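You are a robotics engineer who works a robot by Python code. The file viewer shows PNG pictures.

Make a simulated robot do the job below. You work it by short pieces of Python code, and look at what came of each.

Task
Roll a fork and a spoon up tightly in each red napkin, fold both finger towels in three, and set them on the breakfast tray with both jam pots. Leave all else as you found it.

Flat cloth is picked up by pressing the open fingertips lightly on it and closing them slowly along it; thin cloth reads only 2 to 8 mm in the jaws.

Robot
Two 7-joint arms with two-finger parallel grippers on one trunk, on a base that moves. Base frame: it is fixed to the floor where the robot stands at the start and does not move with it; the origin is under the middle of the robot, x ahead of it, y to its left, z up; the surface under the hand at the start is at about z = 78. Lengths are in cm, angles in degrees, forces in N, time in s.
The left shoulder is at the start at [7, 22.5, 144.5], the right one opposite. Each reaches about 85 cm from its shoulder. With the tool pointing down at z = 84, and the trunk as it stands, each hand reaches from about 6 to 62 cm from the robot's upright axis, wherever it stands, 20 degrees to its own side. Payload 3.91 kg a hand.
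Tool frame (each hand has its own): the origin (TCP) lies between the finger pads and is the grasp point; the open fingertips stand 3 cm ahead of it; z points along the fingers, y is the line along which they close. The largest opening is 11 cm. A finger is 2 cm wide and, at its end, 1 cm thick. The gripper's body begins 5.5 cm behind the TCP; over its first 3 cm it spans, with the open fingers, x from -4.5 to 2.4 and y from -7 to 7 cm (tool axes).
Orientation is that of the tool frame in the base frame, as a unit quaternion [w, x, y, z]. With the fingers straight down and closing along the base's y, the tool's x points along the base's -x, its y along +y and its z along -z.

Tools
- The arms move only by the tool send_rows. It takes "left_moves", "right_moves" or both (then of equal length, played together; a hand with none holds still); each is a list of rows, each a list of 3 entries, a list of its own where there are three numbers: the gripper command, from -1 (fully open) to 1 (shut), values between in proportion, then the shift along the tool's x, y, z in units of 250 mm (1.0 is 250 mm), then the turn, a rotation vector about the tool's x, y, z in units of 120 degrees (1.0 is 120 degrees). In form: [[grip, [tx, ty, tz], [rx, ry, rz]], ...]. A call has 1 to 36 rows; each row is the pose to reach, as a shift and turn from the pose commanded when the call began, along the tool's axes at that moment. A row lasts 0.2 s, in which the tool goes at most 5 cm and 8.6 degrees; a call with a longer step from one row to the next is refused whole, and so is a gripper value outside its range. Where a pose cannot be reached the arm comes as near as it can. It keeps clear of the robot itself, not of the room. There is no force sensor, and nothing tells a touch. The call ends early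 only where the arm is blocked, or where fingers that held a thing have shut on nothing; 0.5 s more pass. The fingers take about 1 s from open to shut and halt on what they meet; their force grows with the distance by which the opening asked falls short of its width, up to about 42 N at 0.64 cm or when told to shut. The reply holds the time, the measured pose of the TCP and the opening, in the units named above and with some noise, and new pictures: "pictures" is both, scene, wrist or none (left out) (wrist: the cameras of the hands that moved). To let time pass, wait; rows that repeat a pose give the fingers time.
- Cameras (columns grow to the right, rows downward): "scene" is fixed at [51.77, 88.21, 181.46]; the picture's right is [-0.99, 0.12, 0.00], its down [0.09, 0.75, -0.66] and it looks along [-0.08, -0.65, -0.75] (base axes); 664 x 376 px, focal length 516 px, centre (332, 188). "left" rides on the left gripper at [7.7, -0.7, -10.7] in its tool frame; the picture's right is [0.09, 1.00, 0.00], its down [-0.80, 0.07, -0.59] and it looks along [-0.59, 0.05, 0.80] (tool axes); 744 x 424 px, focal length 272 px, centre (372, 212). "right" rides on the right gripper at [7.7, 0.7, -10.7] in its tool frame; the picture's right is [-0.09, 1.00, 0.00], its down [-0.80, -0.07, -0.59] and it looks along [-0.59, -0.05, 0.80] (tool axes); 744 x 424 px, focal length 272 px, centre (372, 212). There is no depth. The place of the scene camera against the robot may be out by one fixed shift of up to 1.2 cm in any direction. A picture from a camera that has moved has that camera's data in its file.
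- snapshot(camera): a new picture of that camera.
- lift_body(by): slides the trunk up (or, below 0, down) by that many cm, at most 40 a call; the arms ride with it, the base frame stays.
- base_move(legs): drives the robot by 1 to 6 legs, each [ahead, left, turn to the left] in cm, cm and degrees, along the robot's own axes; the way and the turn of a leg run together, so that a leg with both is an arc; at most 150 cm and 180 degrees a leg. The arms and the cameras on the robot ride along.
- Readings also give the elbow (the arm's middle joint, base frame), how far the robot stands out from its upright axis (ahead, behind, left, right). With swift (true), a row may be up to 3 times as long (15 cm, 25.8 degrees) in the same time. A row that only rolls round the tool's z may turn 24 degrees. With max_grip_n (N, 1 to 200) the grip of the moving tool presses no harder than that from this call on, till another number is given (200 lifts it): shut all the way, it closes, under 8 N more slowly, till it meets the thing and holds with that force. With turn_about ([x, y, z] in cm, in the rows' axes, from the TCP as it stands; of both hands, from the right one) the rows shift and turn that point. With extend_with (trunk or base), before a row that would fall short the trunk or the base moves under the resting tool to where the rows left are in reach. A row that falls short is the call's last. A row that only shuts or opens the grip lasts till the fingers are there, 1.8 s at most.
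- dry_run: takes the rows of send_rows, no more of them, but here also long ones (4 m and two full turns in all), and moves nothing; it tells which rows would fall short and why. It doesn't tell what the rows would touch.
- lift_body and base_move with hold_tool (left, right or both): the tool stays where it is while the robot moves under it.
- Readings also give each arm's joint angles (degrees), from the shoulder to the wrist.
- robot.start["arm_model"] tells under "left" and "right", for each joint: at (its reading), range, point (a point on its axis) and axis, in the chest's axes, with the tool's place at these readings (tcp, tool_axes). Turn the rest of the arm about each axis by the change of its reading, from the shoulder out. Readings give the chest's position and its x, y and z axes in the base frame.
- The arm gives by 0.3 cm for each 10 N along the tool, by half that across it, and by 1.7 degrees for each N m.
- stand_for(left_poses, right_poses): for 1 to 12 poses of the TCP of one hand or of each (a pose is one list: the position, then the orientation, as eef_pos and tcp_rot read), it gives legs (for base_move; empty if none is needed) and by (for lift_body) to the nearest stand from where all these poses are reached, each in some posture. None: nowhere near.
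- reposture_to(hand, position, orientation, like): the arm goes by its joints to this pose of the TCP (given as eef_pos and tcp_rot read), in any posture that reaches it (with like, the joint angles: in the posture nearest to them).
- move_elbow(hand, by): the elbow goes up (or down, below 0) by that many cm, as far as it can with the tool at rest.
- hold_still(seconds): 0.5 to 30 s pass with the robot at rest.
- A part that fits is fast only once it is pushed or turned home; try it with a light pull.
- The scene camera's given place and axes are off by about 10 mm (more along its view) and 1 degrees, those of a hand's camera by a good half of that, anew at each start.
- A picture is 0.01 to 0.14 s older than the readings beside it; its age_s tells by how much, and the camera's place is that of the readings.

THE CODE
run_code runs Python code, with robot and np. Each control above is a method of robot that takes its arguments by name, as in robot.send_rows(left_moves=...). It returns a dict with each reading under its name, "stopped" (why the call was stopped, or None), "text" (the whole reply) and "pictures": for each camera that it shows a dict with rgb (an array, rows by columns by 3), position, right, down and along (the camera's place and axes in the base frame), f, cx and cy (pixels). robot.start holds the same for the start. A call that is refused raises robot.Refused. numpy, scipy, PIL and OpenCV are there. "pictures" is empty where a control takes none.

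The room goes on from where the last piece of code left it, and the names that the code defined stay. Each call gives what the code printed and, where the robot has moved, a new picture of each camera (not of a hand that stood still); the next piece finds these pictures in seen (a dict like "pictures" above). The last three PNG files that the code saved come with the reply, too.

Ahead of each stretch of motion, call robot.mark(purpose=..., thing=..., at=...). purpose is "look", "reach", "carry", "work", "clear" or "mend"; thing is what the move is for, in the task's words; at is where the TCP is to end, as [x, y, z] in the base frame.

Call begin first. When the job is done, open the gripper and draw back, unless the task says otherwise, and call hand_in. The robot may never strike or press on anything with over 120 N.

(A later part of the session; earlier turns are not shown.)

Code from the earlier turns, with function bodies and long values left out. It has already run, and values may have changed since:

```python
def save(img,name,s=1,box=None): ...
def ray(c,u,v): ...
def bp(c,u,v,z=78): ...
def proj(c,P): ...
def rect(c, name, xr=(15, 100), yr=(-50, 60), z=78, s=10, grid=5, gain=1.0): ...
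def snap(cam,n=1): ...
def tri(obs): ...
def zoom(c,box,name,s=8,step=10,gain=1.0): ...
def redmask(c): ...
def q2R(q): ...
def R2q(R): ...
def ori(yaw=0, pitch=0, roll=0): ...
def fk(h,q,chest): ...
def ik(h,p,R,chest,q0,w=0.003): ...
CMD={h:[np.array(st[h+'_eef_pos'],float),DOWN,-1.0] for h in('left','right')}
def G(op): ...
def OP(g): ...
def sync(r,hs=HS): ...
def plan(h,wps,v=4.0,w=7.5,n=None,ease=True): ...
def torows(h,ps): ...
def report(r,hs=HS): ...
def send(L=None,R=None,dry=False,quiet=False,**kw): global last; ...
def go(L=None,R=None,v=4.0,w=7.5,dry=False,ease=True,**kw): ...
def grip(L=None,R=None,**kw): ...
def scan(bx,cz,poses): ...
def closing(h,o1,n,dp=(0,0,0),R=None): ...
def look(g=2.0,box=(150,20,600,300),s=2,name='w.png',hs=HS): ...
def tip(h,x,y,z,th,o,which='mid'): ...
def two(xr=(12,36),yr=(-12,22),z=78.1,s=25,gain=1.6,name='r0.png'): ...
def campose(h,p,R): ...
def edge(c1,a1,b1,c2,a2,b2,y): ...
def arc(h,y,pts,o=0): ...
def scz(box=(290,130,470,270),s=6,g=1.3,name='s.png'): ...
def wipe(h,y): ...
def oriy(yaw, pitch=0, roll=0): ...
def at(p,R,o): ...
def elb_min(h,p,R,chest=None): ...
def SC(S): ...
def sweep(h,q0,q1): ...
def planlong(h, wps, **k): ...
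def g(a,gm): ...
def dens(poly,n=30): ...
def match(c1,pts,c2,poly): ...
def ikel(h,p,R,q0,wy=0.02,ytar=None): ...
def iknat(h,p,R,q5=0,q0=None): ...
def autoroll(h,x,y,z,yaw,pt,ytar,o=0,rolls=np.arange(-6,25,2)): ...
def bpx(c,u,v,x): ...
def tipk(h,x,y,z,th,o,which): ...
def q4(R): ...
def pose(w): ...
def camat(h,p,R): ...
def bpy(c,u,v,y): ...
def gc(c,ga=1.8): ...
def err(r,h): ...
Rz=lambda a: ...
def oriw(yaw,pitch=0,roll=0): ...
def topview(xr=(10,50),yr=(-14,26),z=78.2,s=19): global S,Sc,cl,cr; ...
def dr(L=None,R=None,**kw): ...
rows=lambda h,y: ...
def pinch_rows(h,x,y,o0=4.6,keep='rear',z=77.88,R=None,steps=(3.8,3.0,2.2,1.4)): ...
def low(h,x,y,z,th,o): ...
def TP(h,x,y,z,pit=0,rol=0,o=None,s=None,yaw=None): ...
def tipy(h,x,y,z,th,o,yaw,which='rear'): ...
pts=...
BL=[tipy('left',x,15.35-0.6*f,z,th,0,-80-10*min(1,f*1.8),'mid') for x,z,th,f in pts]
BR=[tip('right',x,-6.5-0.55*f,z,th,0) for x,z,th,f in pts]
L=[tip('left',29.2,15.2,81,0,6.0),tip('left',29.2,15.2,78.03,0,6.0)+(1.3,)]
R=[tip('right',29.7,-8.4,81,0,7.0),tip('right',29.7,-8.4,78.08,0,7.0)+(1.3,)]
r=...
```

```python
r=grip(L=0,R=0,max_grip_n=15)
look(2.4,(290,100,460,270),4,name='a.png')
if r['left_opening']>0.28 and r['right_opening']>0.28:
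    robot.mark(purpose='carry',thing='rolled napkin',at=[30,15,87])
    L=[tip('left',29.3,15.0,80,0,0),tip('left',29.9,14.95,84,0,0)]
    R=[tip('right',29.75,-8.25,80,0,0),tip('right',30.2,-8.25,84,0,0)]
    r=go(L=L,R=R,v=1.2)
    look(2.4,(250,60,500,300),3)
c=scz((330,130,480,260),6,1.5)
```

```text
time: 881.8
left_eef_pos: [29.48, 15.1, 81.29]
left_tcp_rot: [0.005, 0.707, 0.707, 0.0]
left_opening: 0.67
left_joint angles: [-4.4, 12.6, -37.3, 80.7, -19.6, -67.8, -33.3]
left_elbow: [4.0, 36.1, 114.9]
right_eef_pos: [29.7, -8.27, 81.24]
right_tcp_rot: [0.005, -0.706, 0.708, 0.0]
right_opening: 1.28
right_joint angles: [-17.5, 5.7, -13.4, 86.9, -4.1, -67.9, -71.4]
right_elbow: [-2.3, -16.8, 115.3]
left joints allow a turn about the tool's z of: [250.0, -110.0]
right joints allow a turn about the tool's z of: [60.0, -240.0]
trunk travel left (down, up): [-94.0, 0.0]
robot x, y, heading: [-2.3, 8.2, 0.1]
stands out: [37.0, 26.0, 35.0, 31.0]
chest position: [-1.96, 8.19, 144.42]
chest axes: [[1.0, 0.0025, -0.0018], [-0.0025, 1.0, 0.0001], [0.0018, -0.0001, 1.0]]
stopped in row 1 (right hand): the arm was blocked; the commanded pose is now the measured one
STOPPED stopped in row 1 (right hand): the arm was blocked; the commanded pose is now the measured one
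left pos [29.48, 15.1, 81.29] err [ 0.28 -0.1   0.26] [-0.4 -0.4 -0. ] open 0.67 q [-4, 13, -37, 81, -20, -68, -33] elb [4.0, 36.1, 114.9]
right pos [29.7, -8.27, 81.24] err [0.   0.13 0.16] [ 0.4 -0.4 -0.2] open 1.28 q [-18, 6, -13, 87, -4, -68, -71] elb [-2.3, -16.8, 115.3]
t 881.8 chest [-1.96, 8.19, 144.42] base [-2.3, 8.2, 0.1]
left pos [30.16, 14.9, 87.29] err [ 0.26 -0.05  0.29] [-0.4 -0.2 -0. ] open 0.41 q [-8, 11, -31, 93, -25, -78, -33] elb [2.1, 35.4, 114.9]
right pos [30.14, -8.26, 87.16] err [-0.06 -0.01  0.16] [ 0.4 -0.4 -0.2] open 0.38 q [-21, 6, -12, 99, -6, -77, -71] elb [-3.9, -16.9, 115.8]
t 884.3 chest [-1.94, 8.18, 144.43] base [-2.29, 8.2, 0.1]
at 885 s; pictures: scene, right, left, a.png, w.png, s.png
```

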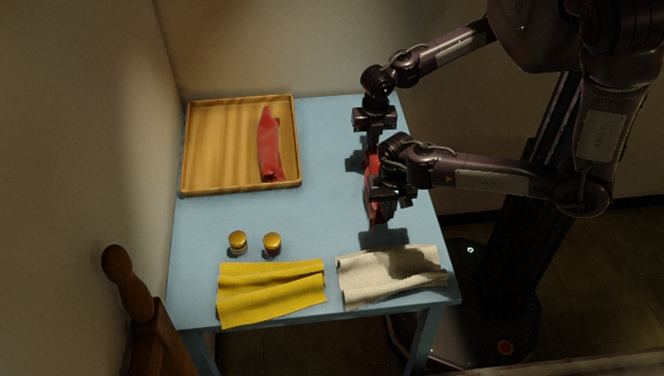

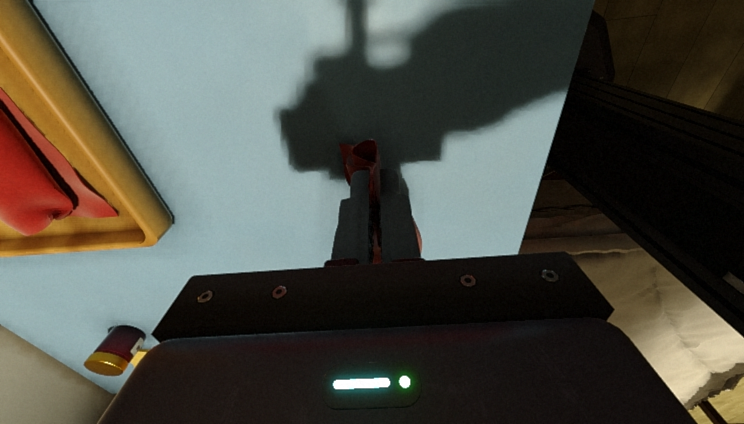

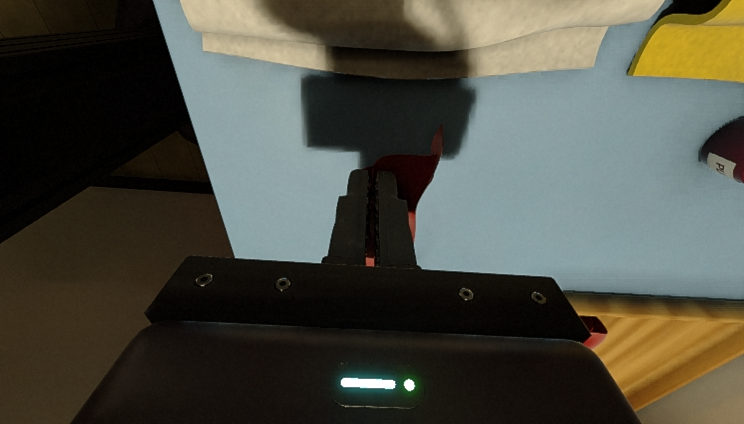

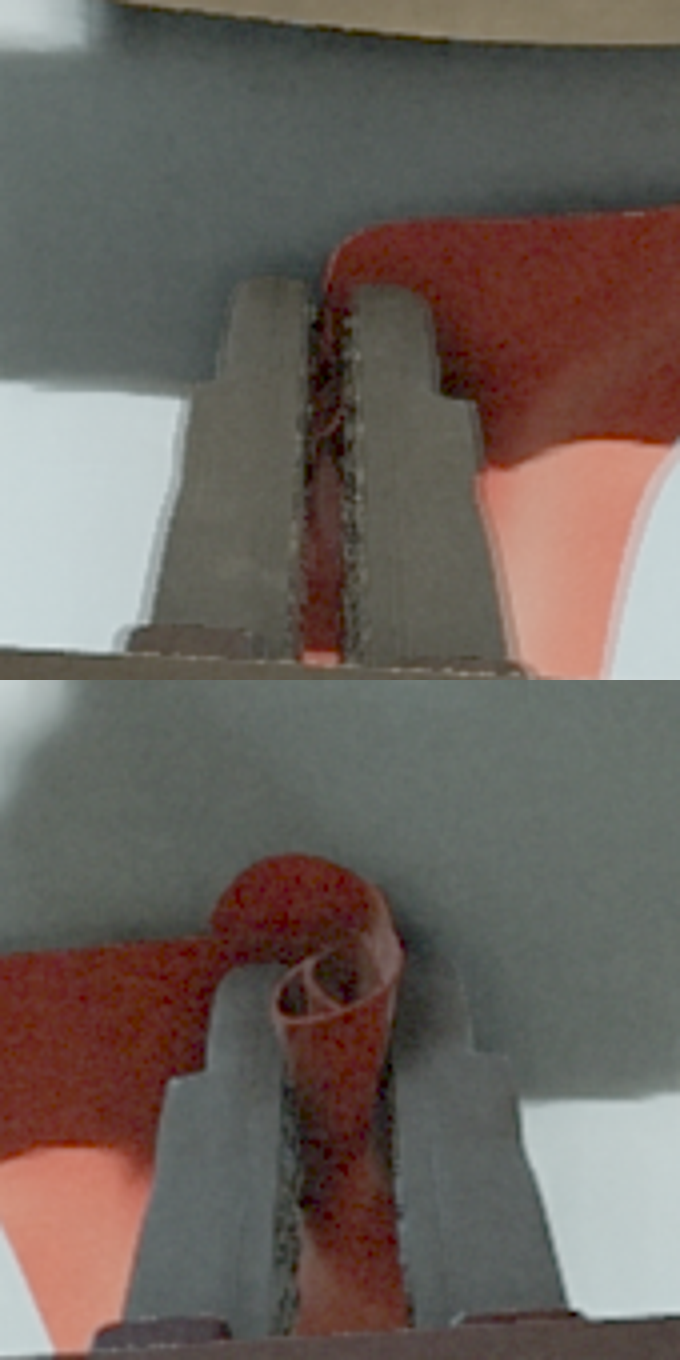

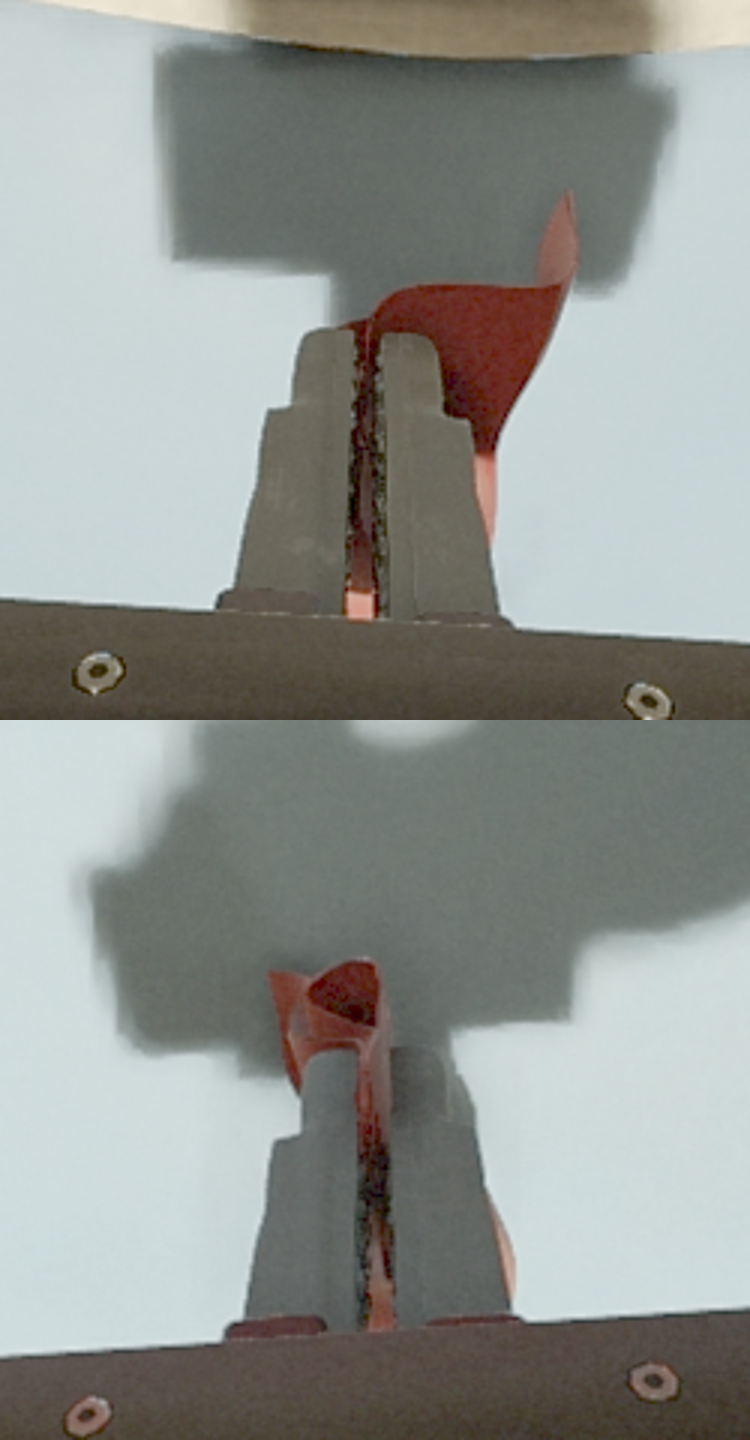

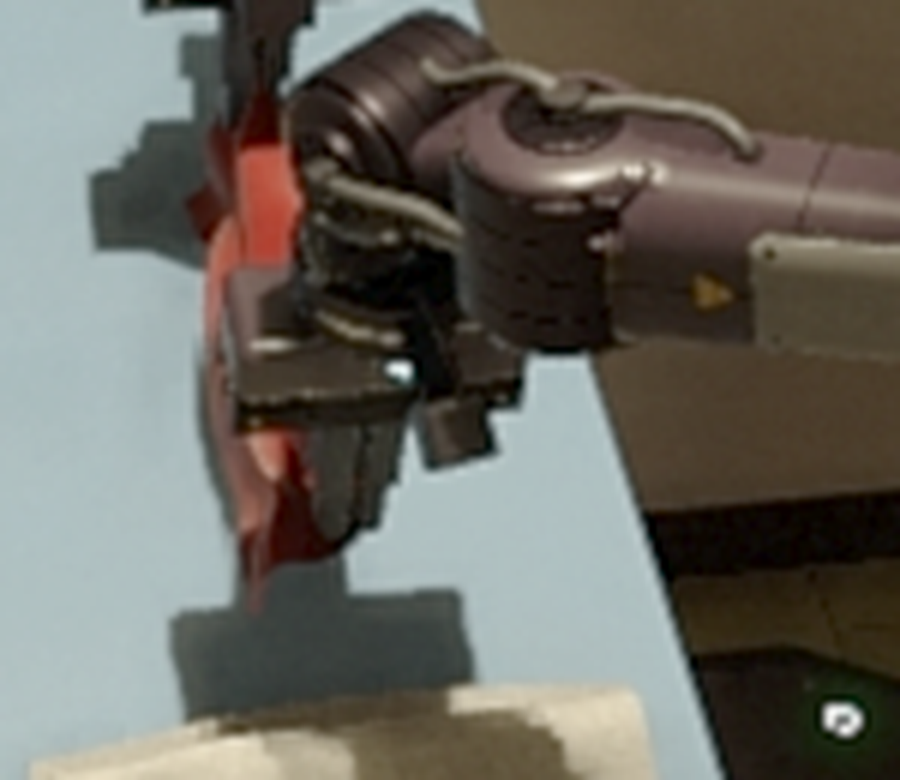

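```python
sync(r)
robot.mark(purpose='carry',thing='rolled napkin',at=[45,5.6,90])
L=[tip('left',31.5,14.9,87,0,0)]; R=[tip('right',31.5,-8.25,87,0,0)]
r=go(L=L,R=R,v=2,quiet=True)
r=robot.base_move(legs=[[4,-7.0,0],[10.3,-2.3,-0.1]]); last=r; sync(r)
print(r['stopped'],r['robot x, y, heading'],r['left_eef_pos'],r['right_eef_pos'],r['left_opening'],r['right_opening'])
dy=r['left_eef_pos'][1]-r['right_eef_pos'][1]
yl=-6.0; yr=yl-23.1
L=[TP('left',44.6,-1.5,87,0,-6),TP('left',44.6,yl,85.5,0,-10),TP('left',46,yl,83,-1,-10,s=2),TP('left',49.5,yl,82.4,-2,-10,s=1.6),TP('left',53.6,yl,82.2,-3,-10,s=1.6)]
R=[TP('right',44.6,-24.6,87,0,-4),TP('right',44.6,yr,85.5,0,-7),TP('right',46,yr,83.2,-1,-7,s=2),TP('right',49.5,yr,82.6,-2,-7,s=1.6),TP('right',53.6,yr,82.4,-3,-7,s=1.6)]
if not r['stopped'] and dr(L=L,R=R,v=2.5):
    r=go(L=L[:2],R=R[:2],v=2.5); print(r['right_elbow'])
look(2.2,(200,20,600,300),2.2)
c=scz((230,90,380,220),6,1.5)
```

```text
None [12.04, -0.87, 0.1] [45.87, 5.59, 89.98] [45.89, -17.53, 89.96] 0.41 0.38
OK 
left pos [44.52, -5.55, 88.5] err [-0.08 -0.07  0.05] [ 0.  -0.1 -0.1] open 0.41 q [-5, 1, -36, 86, -23, -74, -31] elb [18.3, 21.0, 114.4]
right pos [44.53, -28.78, 88.53] err [-0.07 -0.05  0.05] [-0.2 -0.2  0. ] open 0.38 q [-23, 10, 0, 102, -11, -79, -75] elb [9.6, -28.9, 116.5]
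t 894.8 chest [12.4, -1.13, 144.43] base [12.02, -0.86, 0.1]
[9.6, -28.9, 116.5]
at 896 s; pictures: scene, right, left, w.png, s.png
```

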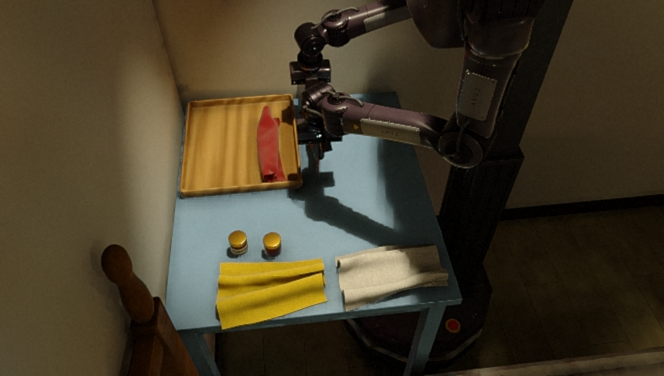

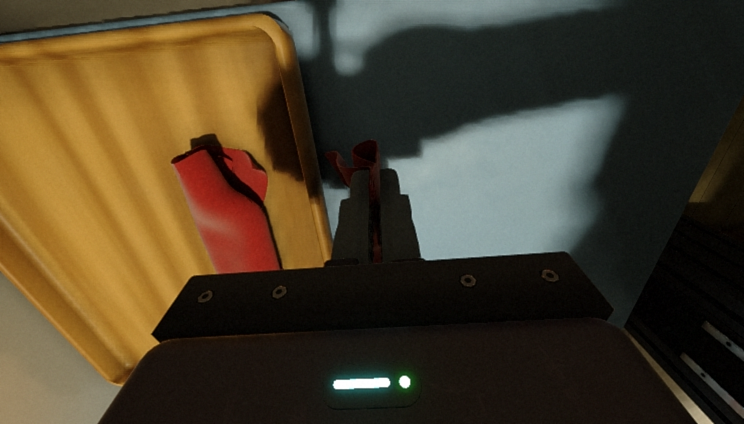

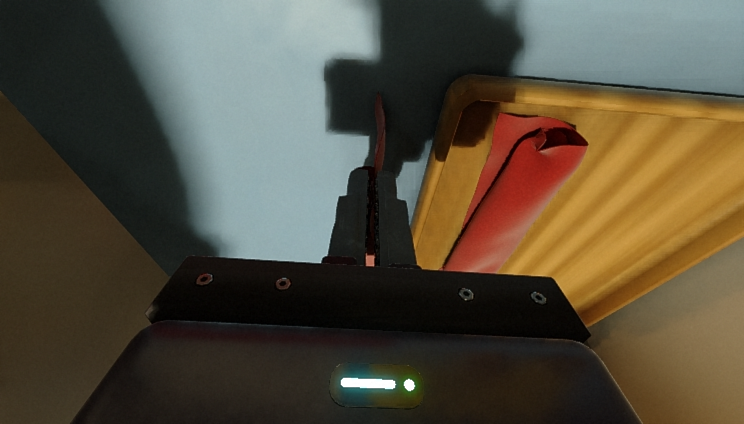

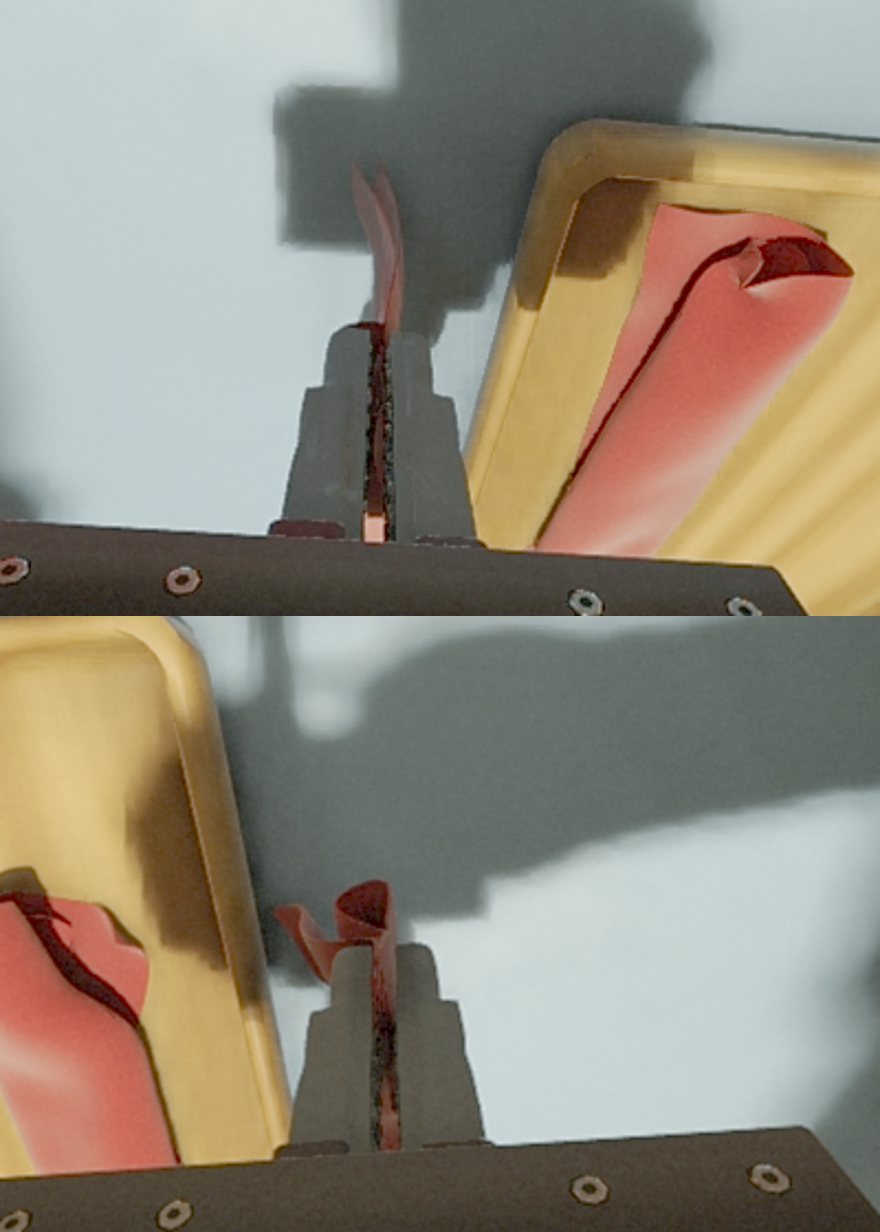

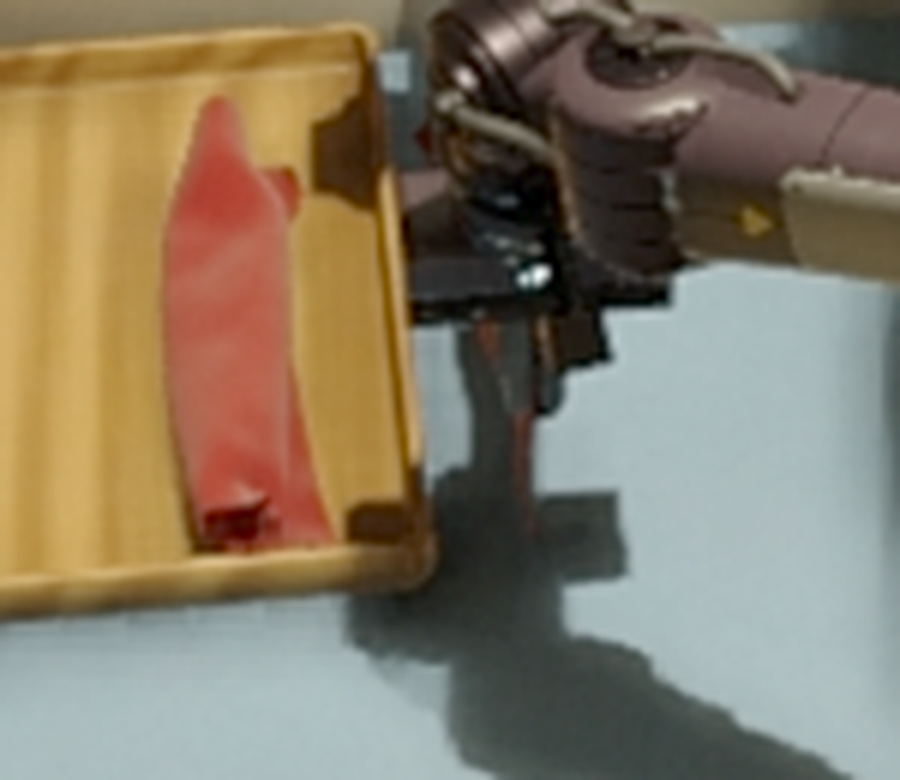

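```python
L=[TP('left',46,yl,83,-1,-10,s=2),TP('left',49.5,yl,82.4,-2,-10,s=1.6),TP('left',53.3,yl,82.2,-3,-10,s=1.4),TP('left',53.3,yl,80.6,-3,-9,s=0.9)]
R=[TP('right',46,yr,83.2,-1,-7,s=2),TP('right',49.5,yr,82.7,-2,-7,s=1.6),TP('right',53.2,yr,82.4,-3,-7,s=1.4),TP('right',53.1,yr,80.7,-3,-6,s=0.9)]
robot.mark(purpose='carry',thing='rolled napkin',at=[53.2,-5.6,82.3])
if dr(L=L,R=R,v=2): r=go(L=L,R=R,v=2); print(r['right_elbow'])
look(2.4,(250,80,500,280),3.3)
c=scz((230,90,380,220),6,1.5)
```

```text
OK 
left pos [53.17, -5.57, 83.6] err [ 0.03 -0.04  0.04] [0.2 0.  0.1] open 0.41 q [11, -3, -37, 62, -20, -63, -34] elb [26.2, 18.7, 115.4]
right pos [52.93, -28.8, 83.72] err [-0.01 -0.01  0.04] [-0.2  0.1 -0.1] open 0.38 q [-6, 11, -4, 81, -11, -71, -75] elb [17.9, -28.9, 114.9]
t 898.4 chest [12.56, -1.18, 144.43] base [12.02, -0.86, 0.1]
[17.9, -28.9, 114.9]
at 899 s; pictures: scene, right, left, w.png, s.png
```

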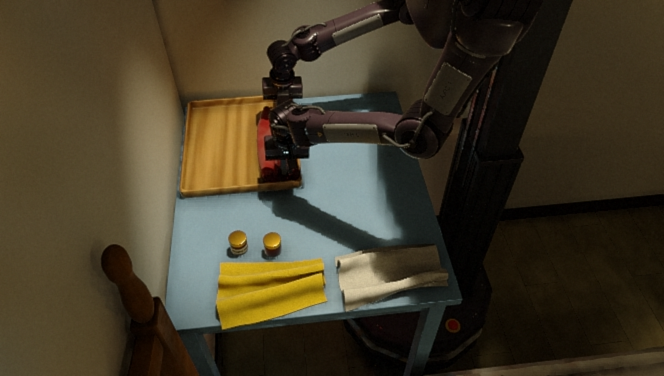

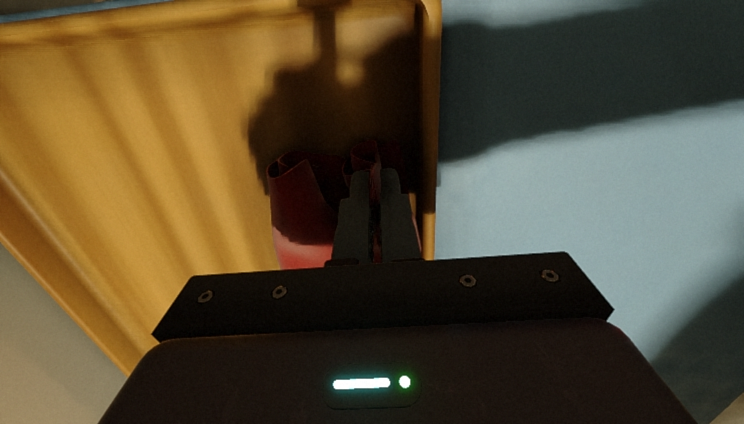

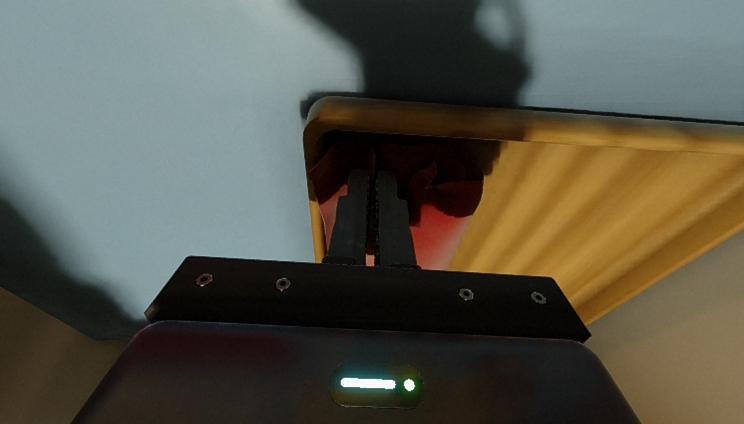

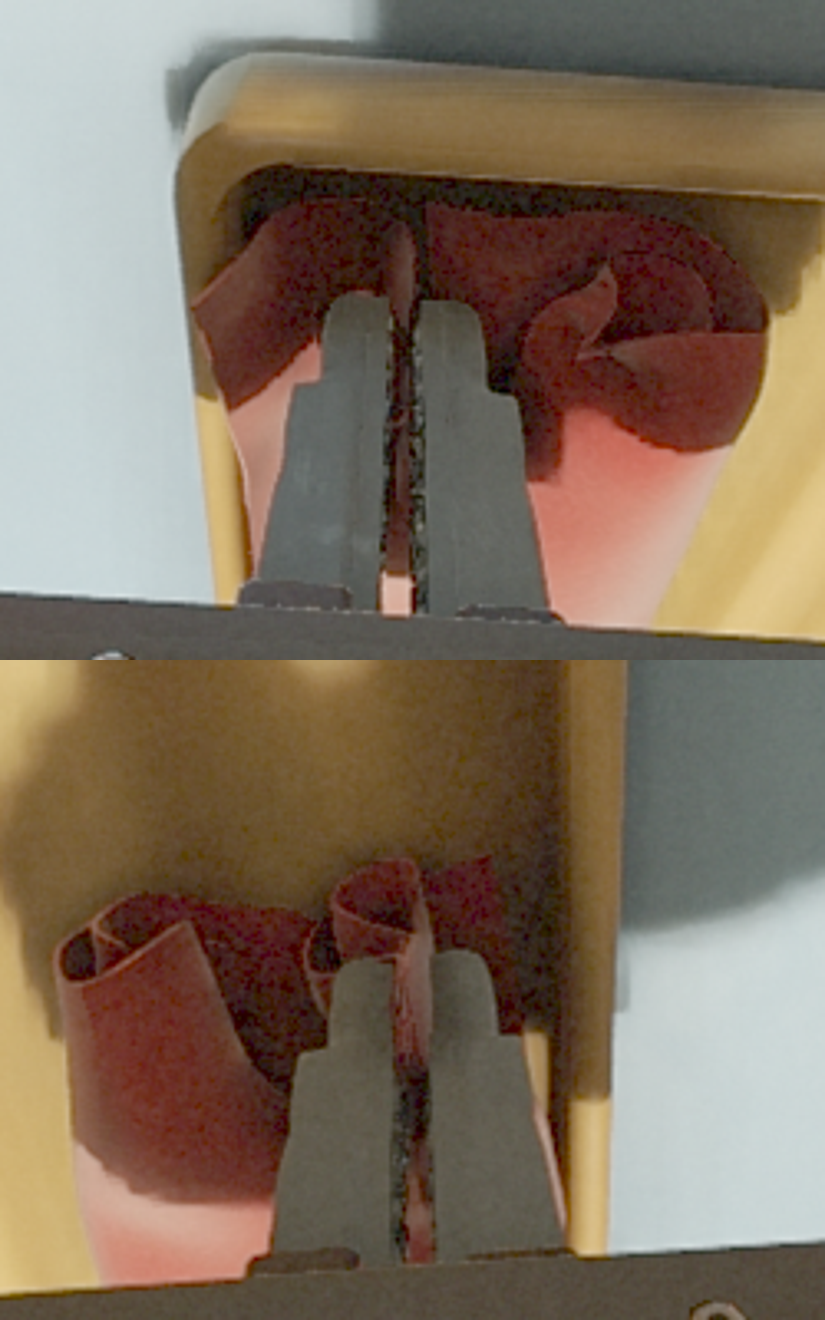

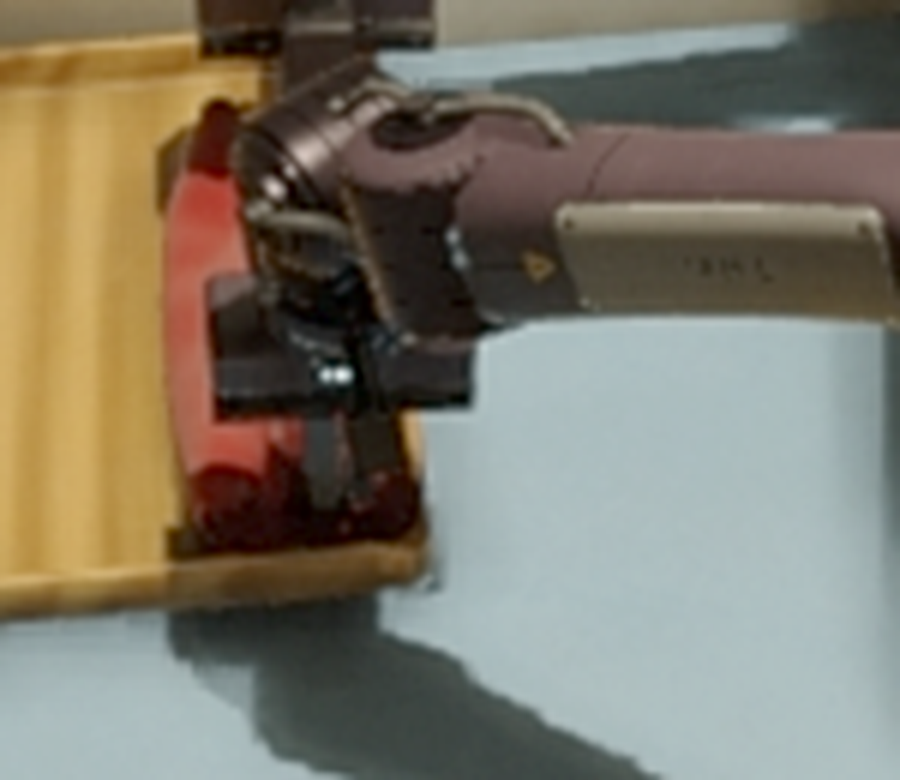

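```python
r=go(L=[TP('left',53.3,yl,79.45,-3,-9)],R=[TP('right',53.1,yr,79.5,-3,-6)],v=0.7)
r=grip(L=2.4,R=2.4,quiet=True)
robot.mark(purpose='clear',thing='rolled napkin',at=[51,-2,93])
L=[TP('left',53.2,yl+0.5,83,-3,-9,2.4),TP('left',52,-3,89,-2,-5,2.4)]; R=[TP('right',53.1,yr,83,-3,-6,2.4),TP('right',51,-28,89,-2,-6,2.4)]
if dr(L=L,R=R): r=go(L=L,R=R,v=3); print(r['right_elbow'])
look(2.2,(200,20,600,300),2.3)
topview((46,68),(-36,0),80.3,22)
```

```text
left pos [53.15, -5.57, 82.5] err [ 0.01 -0.04  0.09] [-0.   0.   0.1] open 0.41 q [12, -4, -37, 59, -20, -60, -34] elb [26.6, 18.4, 115.5]
right pos [52.91, -28.8, 82.6] err [-0.03 -0.01  0.12] [-0.1 -0.  -0.1] open 0.38 q [-6, 10, -4, 78, -8, -69, -77] elb [18.2, -28.5, 114.8]
t 899.6 chest [12.5, -1.16, 144.44] base [12.02, -0.86, 0.1]
OK 
left pos [51.79, -2.71, 92.03] err [-0.11  0.03  0.04] [-0.   0.1 -0. ] open 2.41 q [3, -2, -30, 84, -28, -82, -32] elb [22.5, 19.7, 114.6]
right pos [50.83, -27.73, 92.04] err [-0.07 -0.04  0.06] [ 0.1 -0.3  0.1] open 2.38 q [-14, 7, 1, 100, -13, -85, -77] elb [14.2, -27.3, 115.0]
t 902.0 chest [12.45, -1.14, 144.43] base [12.02, -0.86, 0.1]
[14.2, -27.3, 115.0]
at 902 s; pictures: scene, right, left, w.png, r.png, s.png
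```

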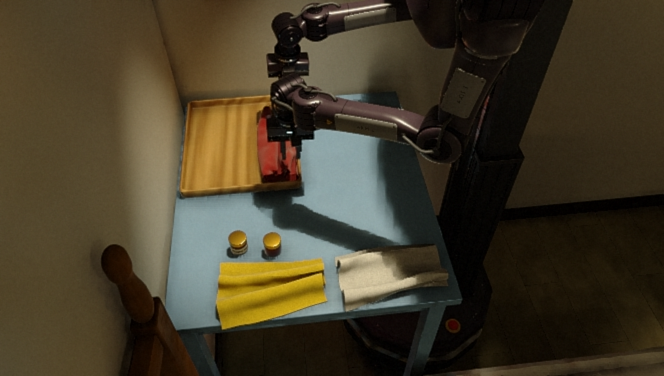

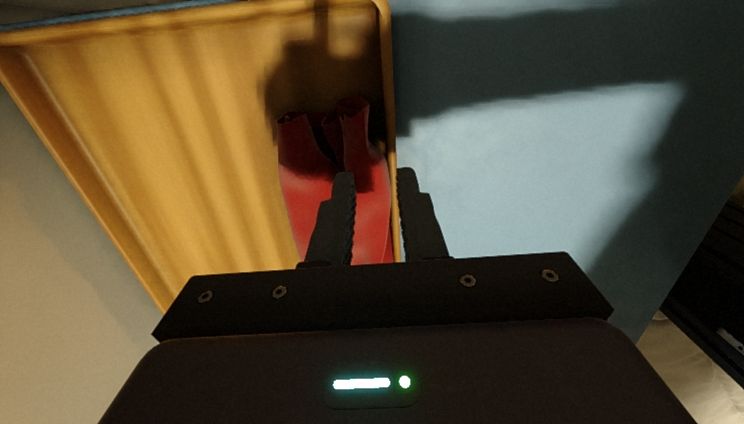

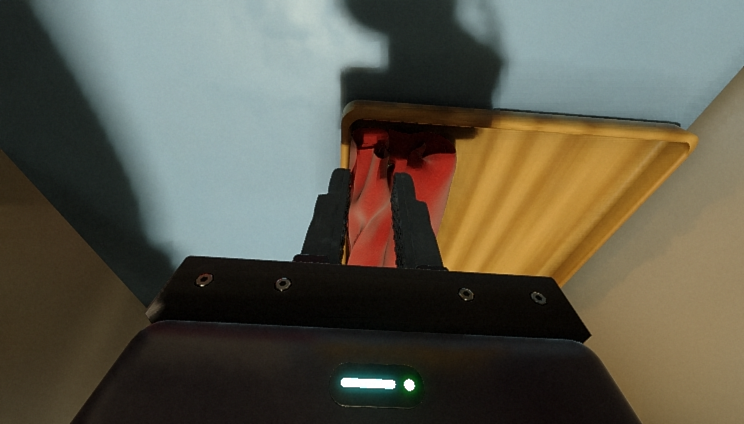

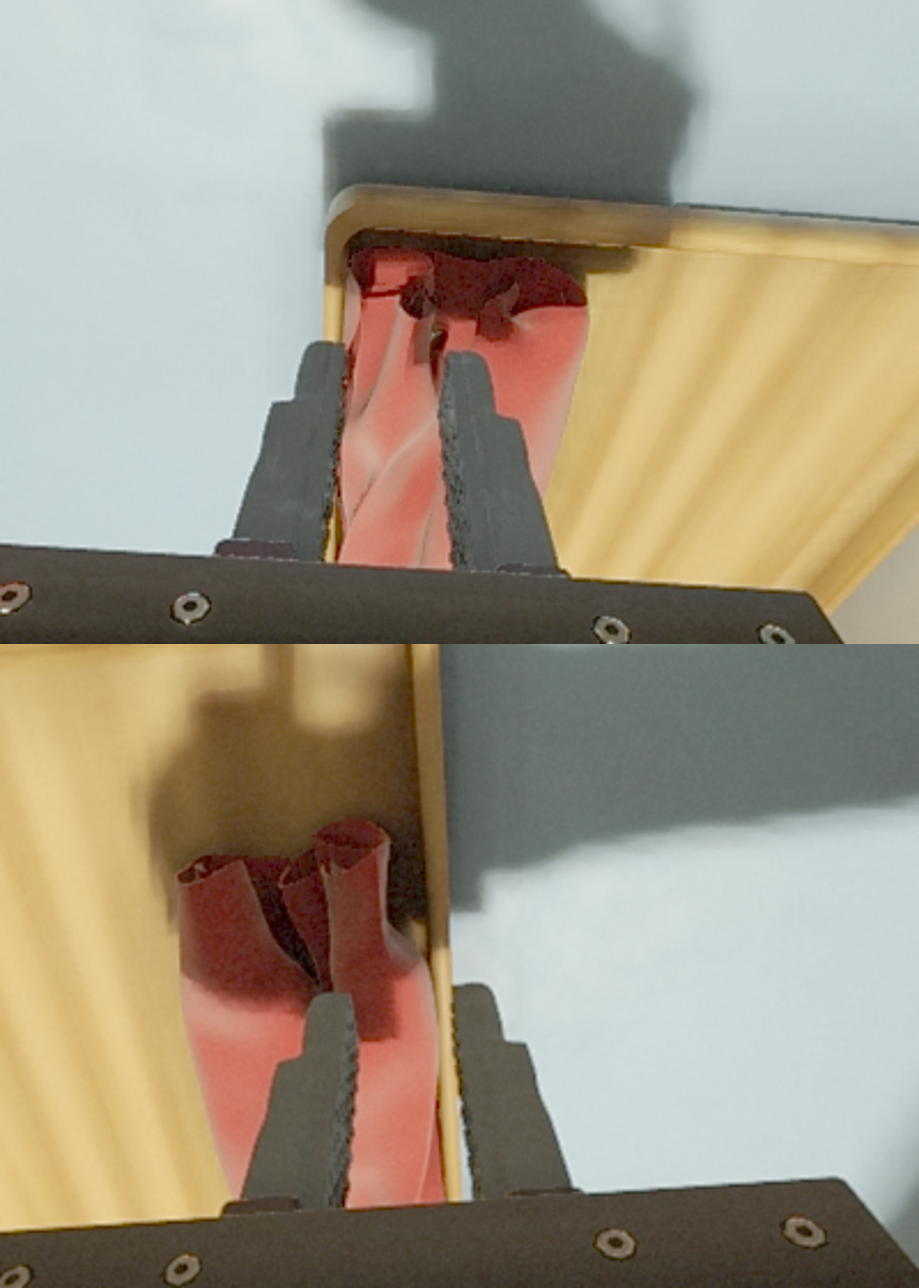

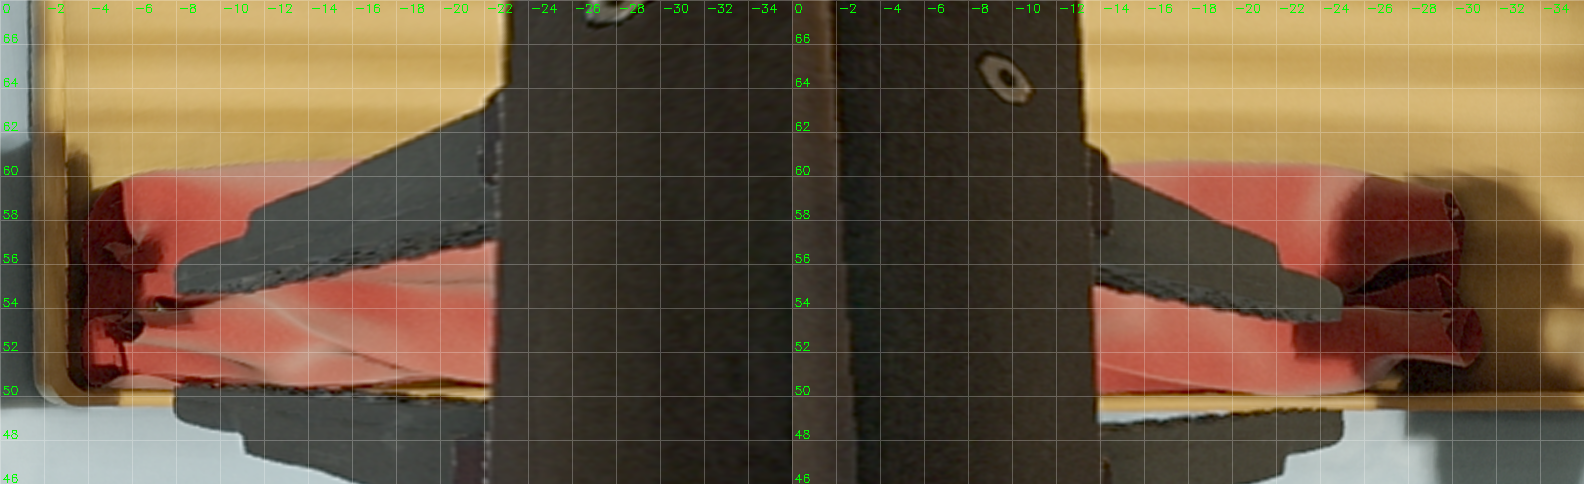

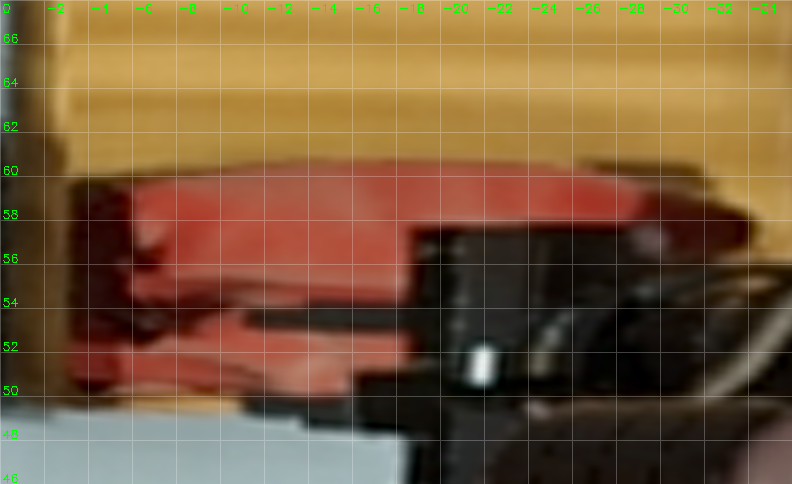

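```python
cl=snap('left',6); cr=snap('right',4)
a=(255*(cl['rgb']/255.0)**(1/2.3)).astype(np.uint8); save(a,'a.png',9,(335,115,465,265))
a=(255*(cr['rgb']/255.0)**(1/2.5)).astype(np.uint8); save(a,'b.png',7,(265,85,405,265))
```

```text
at 902 s; pictures: a.png, b.png
```

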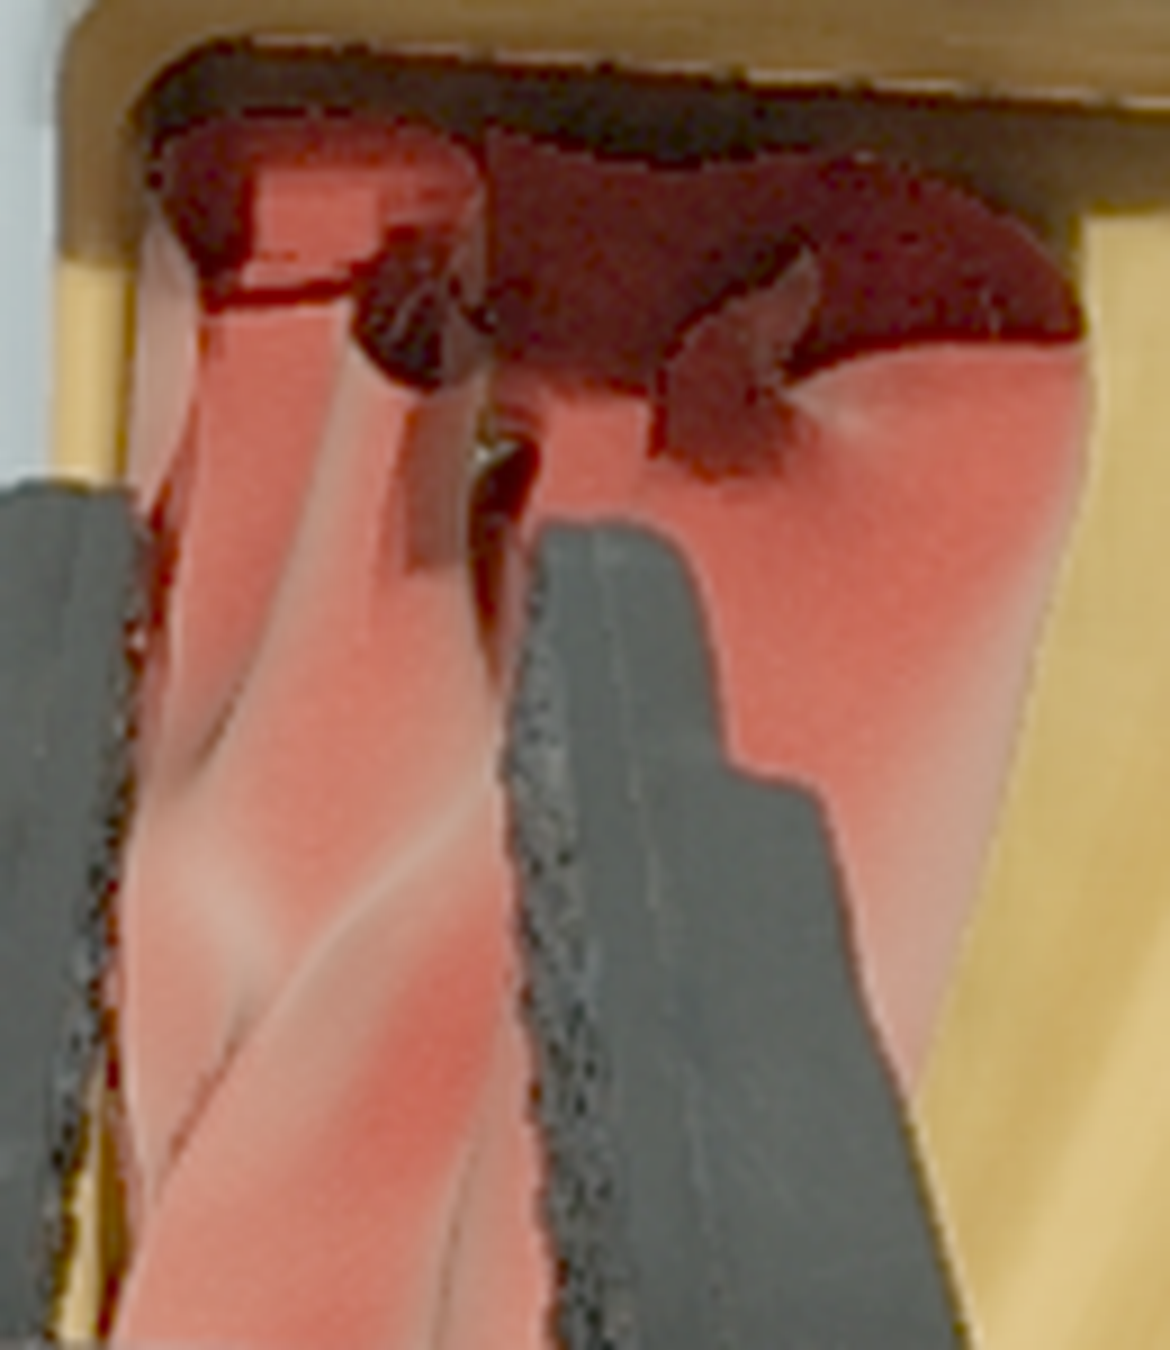

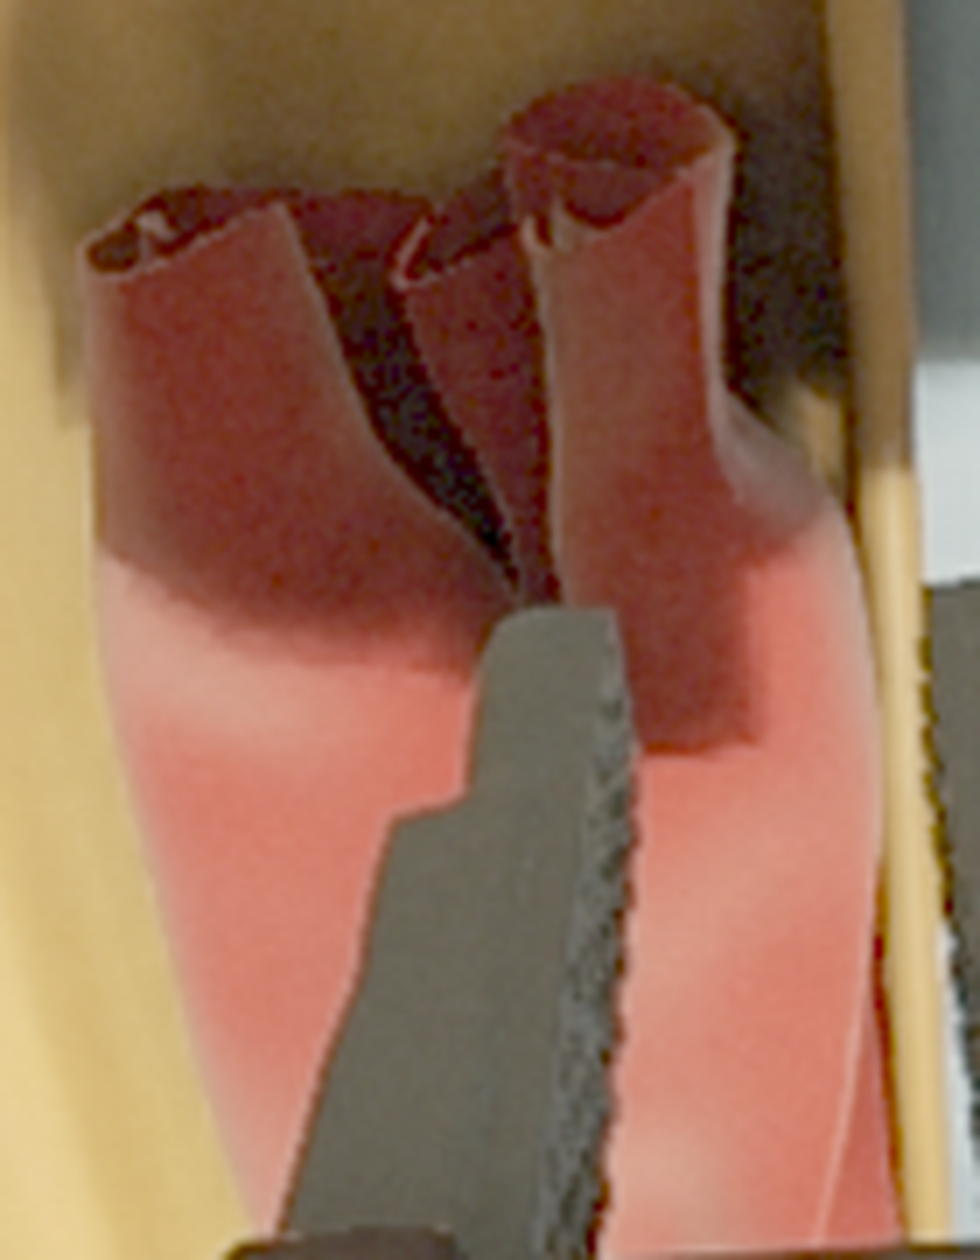

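```python
robot.mark(purpose='look',thing='rolled napkin',at=[55.5,-8,88])
L=[TP('left',55,-9,85,0,-4,8)]
R=[TP('right',47,-27,90,0,-4,5)]
if dr(L=L,R=R): r=go(L=L,R=R,v=2.5)
cl=snap('left',6)
a=(255*(cl['rgb']/255.0)**(1/2.4)).astype(np.uint8); save(a,'a.png',5,(270,40,470,275))
rect(gc(cl,2.3),'b.png',(47,63),(-26,-1),79.8,48,2);
```

```text
OK 
left pos [54.93, -8.86, 88.0] err [-0.07 -0.07  0.01] [ 0.  -0.1  0.1] open 8.01 q [23, -7, -42, 55, -40, -69, -10] elb [32.0, 16.6, 117.7]
right pos [46.92, -26.85, 92.98] err [-0.08 -0.06 -0.01] [ 0.1 -0.  -0. ] open 4.99 q [-20, 4, 4, 107, -14, -87, -78] elb [10.9, -25.5, 115.6]
t 904.6 chest [12.53, -1.18, 144.43] base [12.02, -0.86, 0.1]
at 905 s; pictures: scene, right, left, a.png, b.png
```

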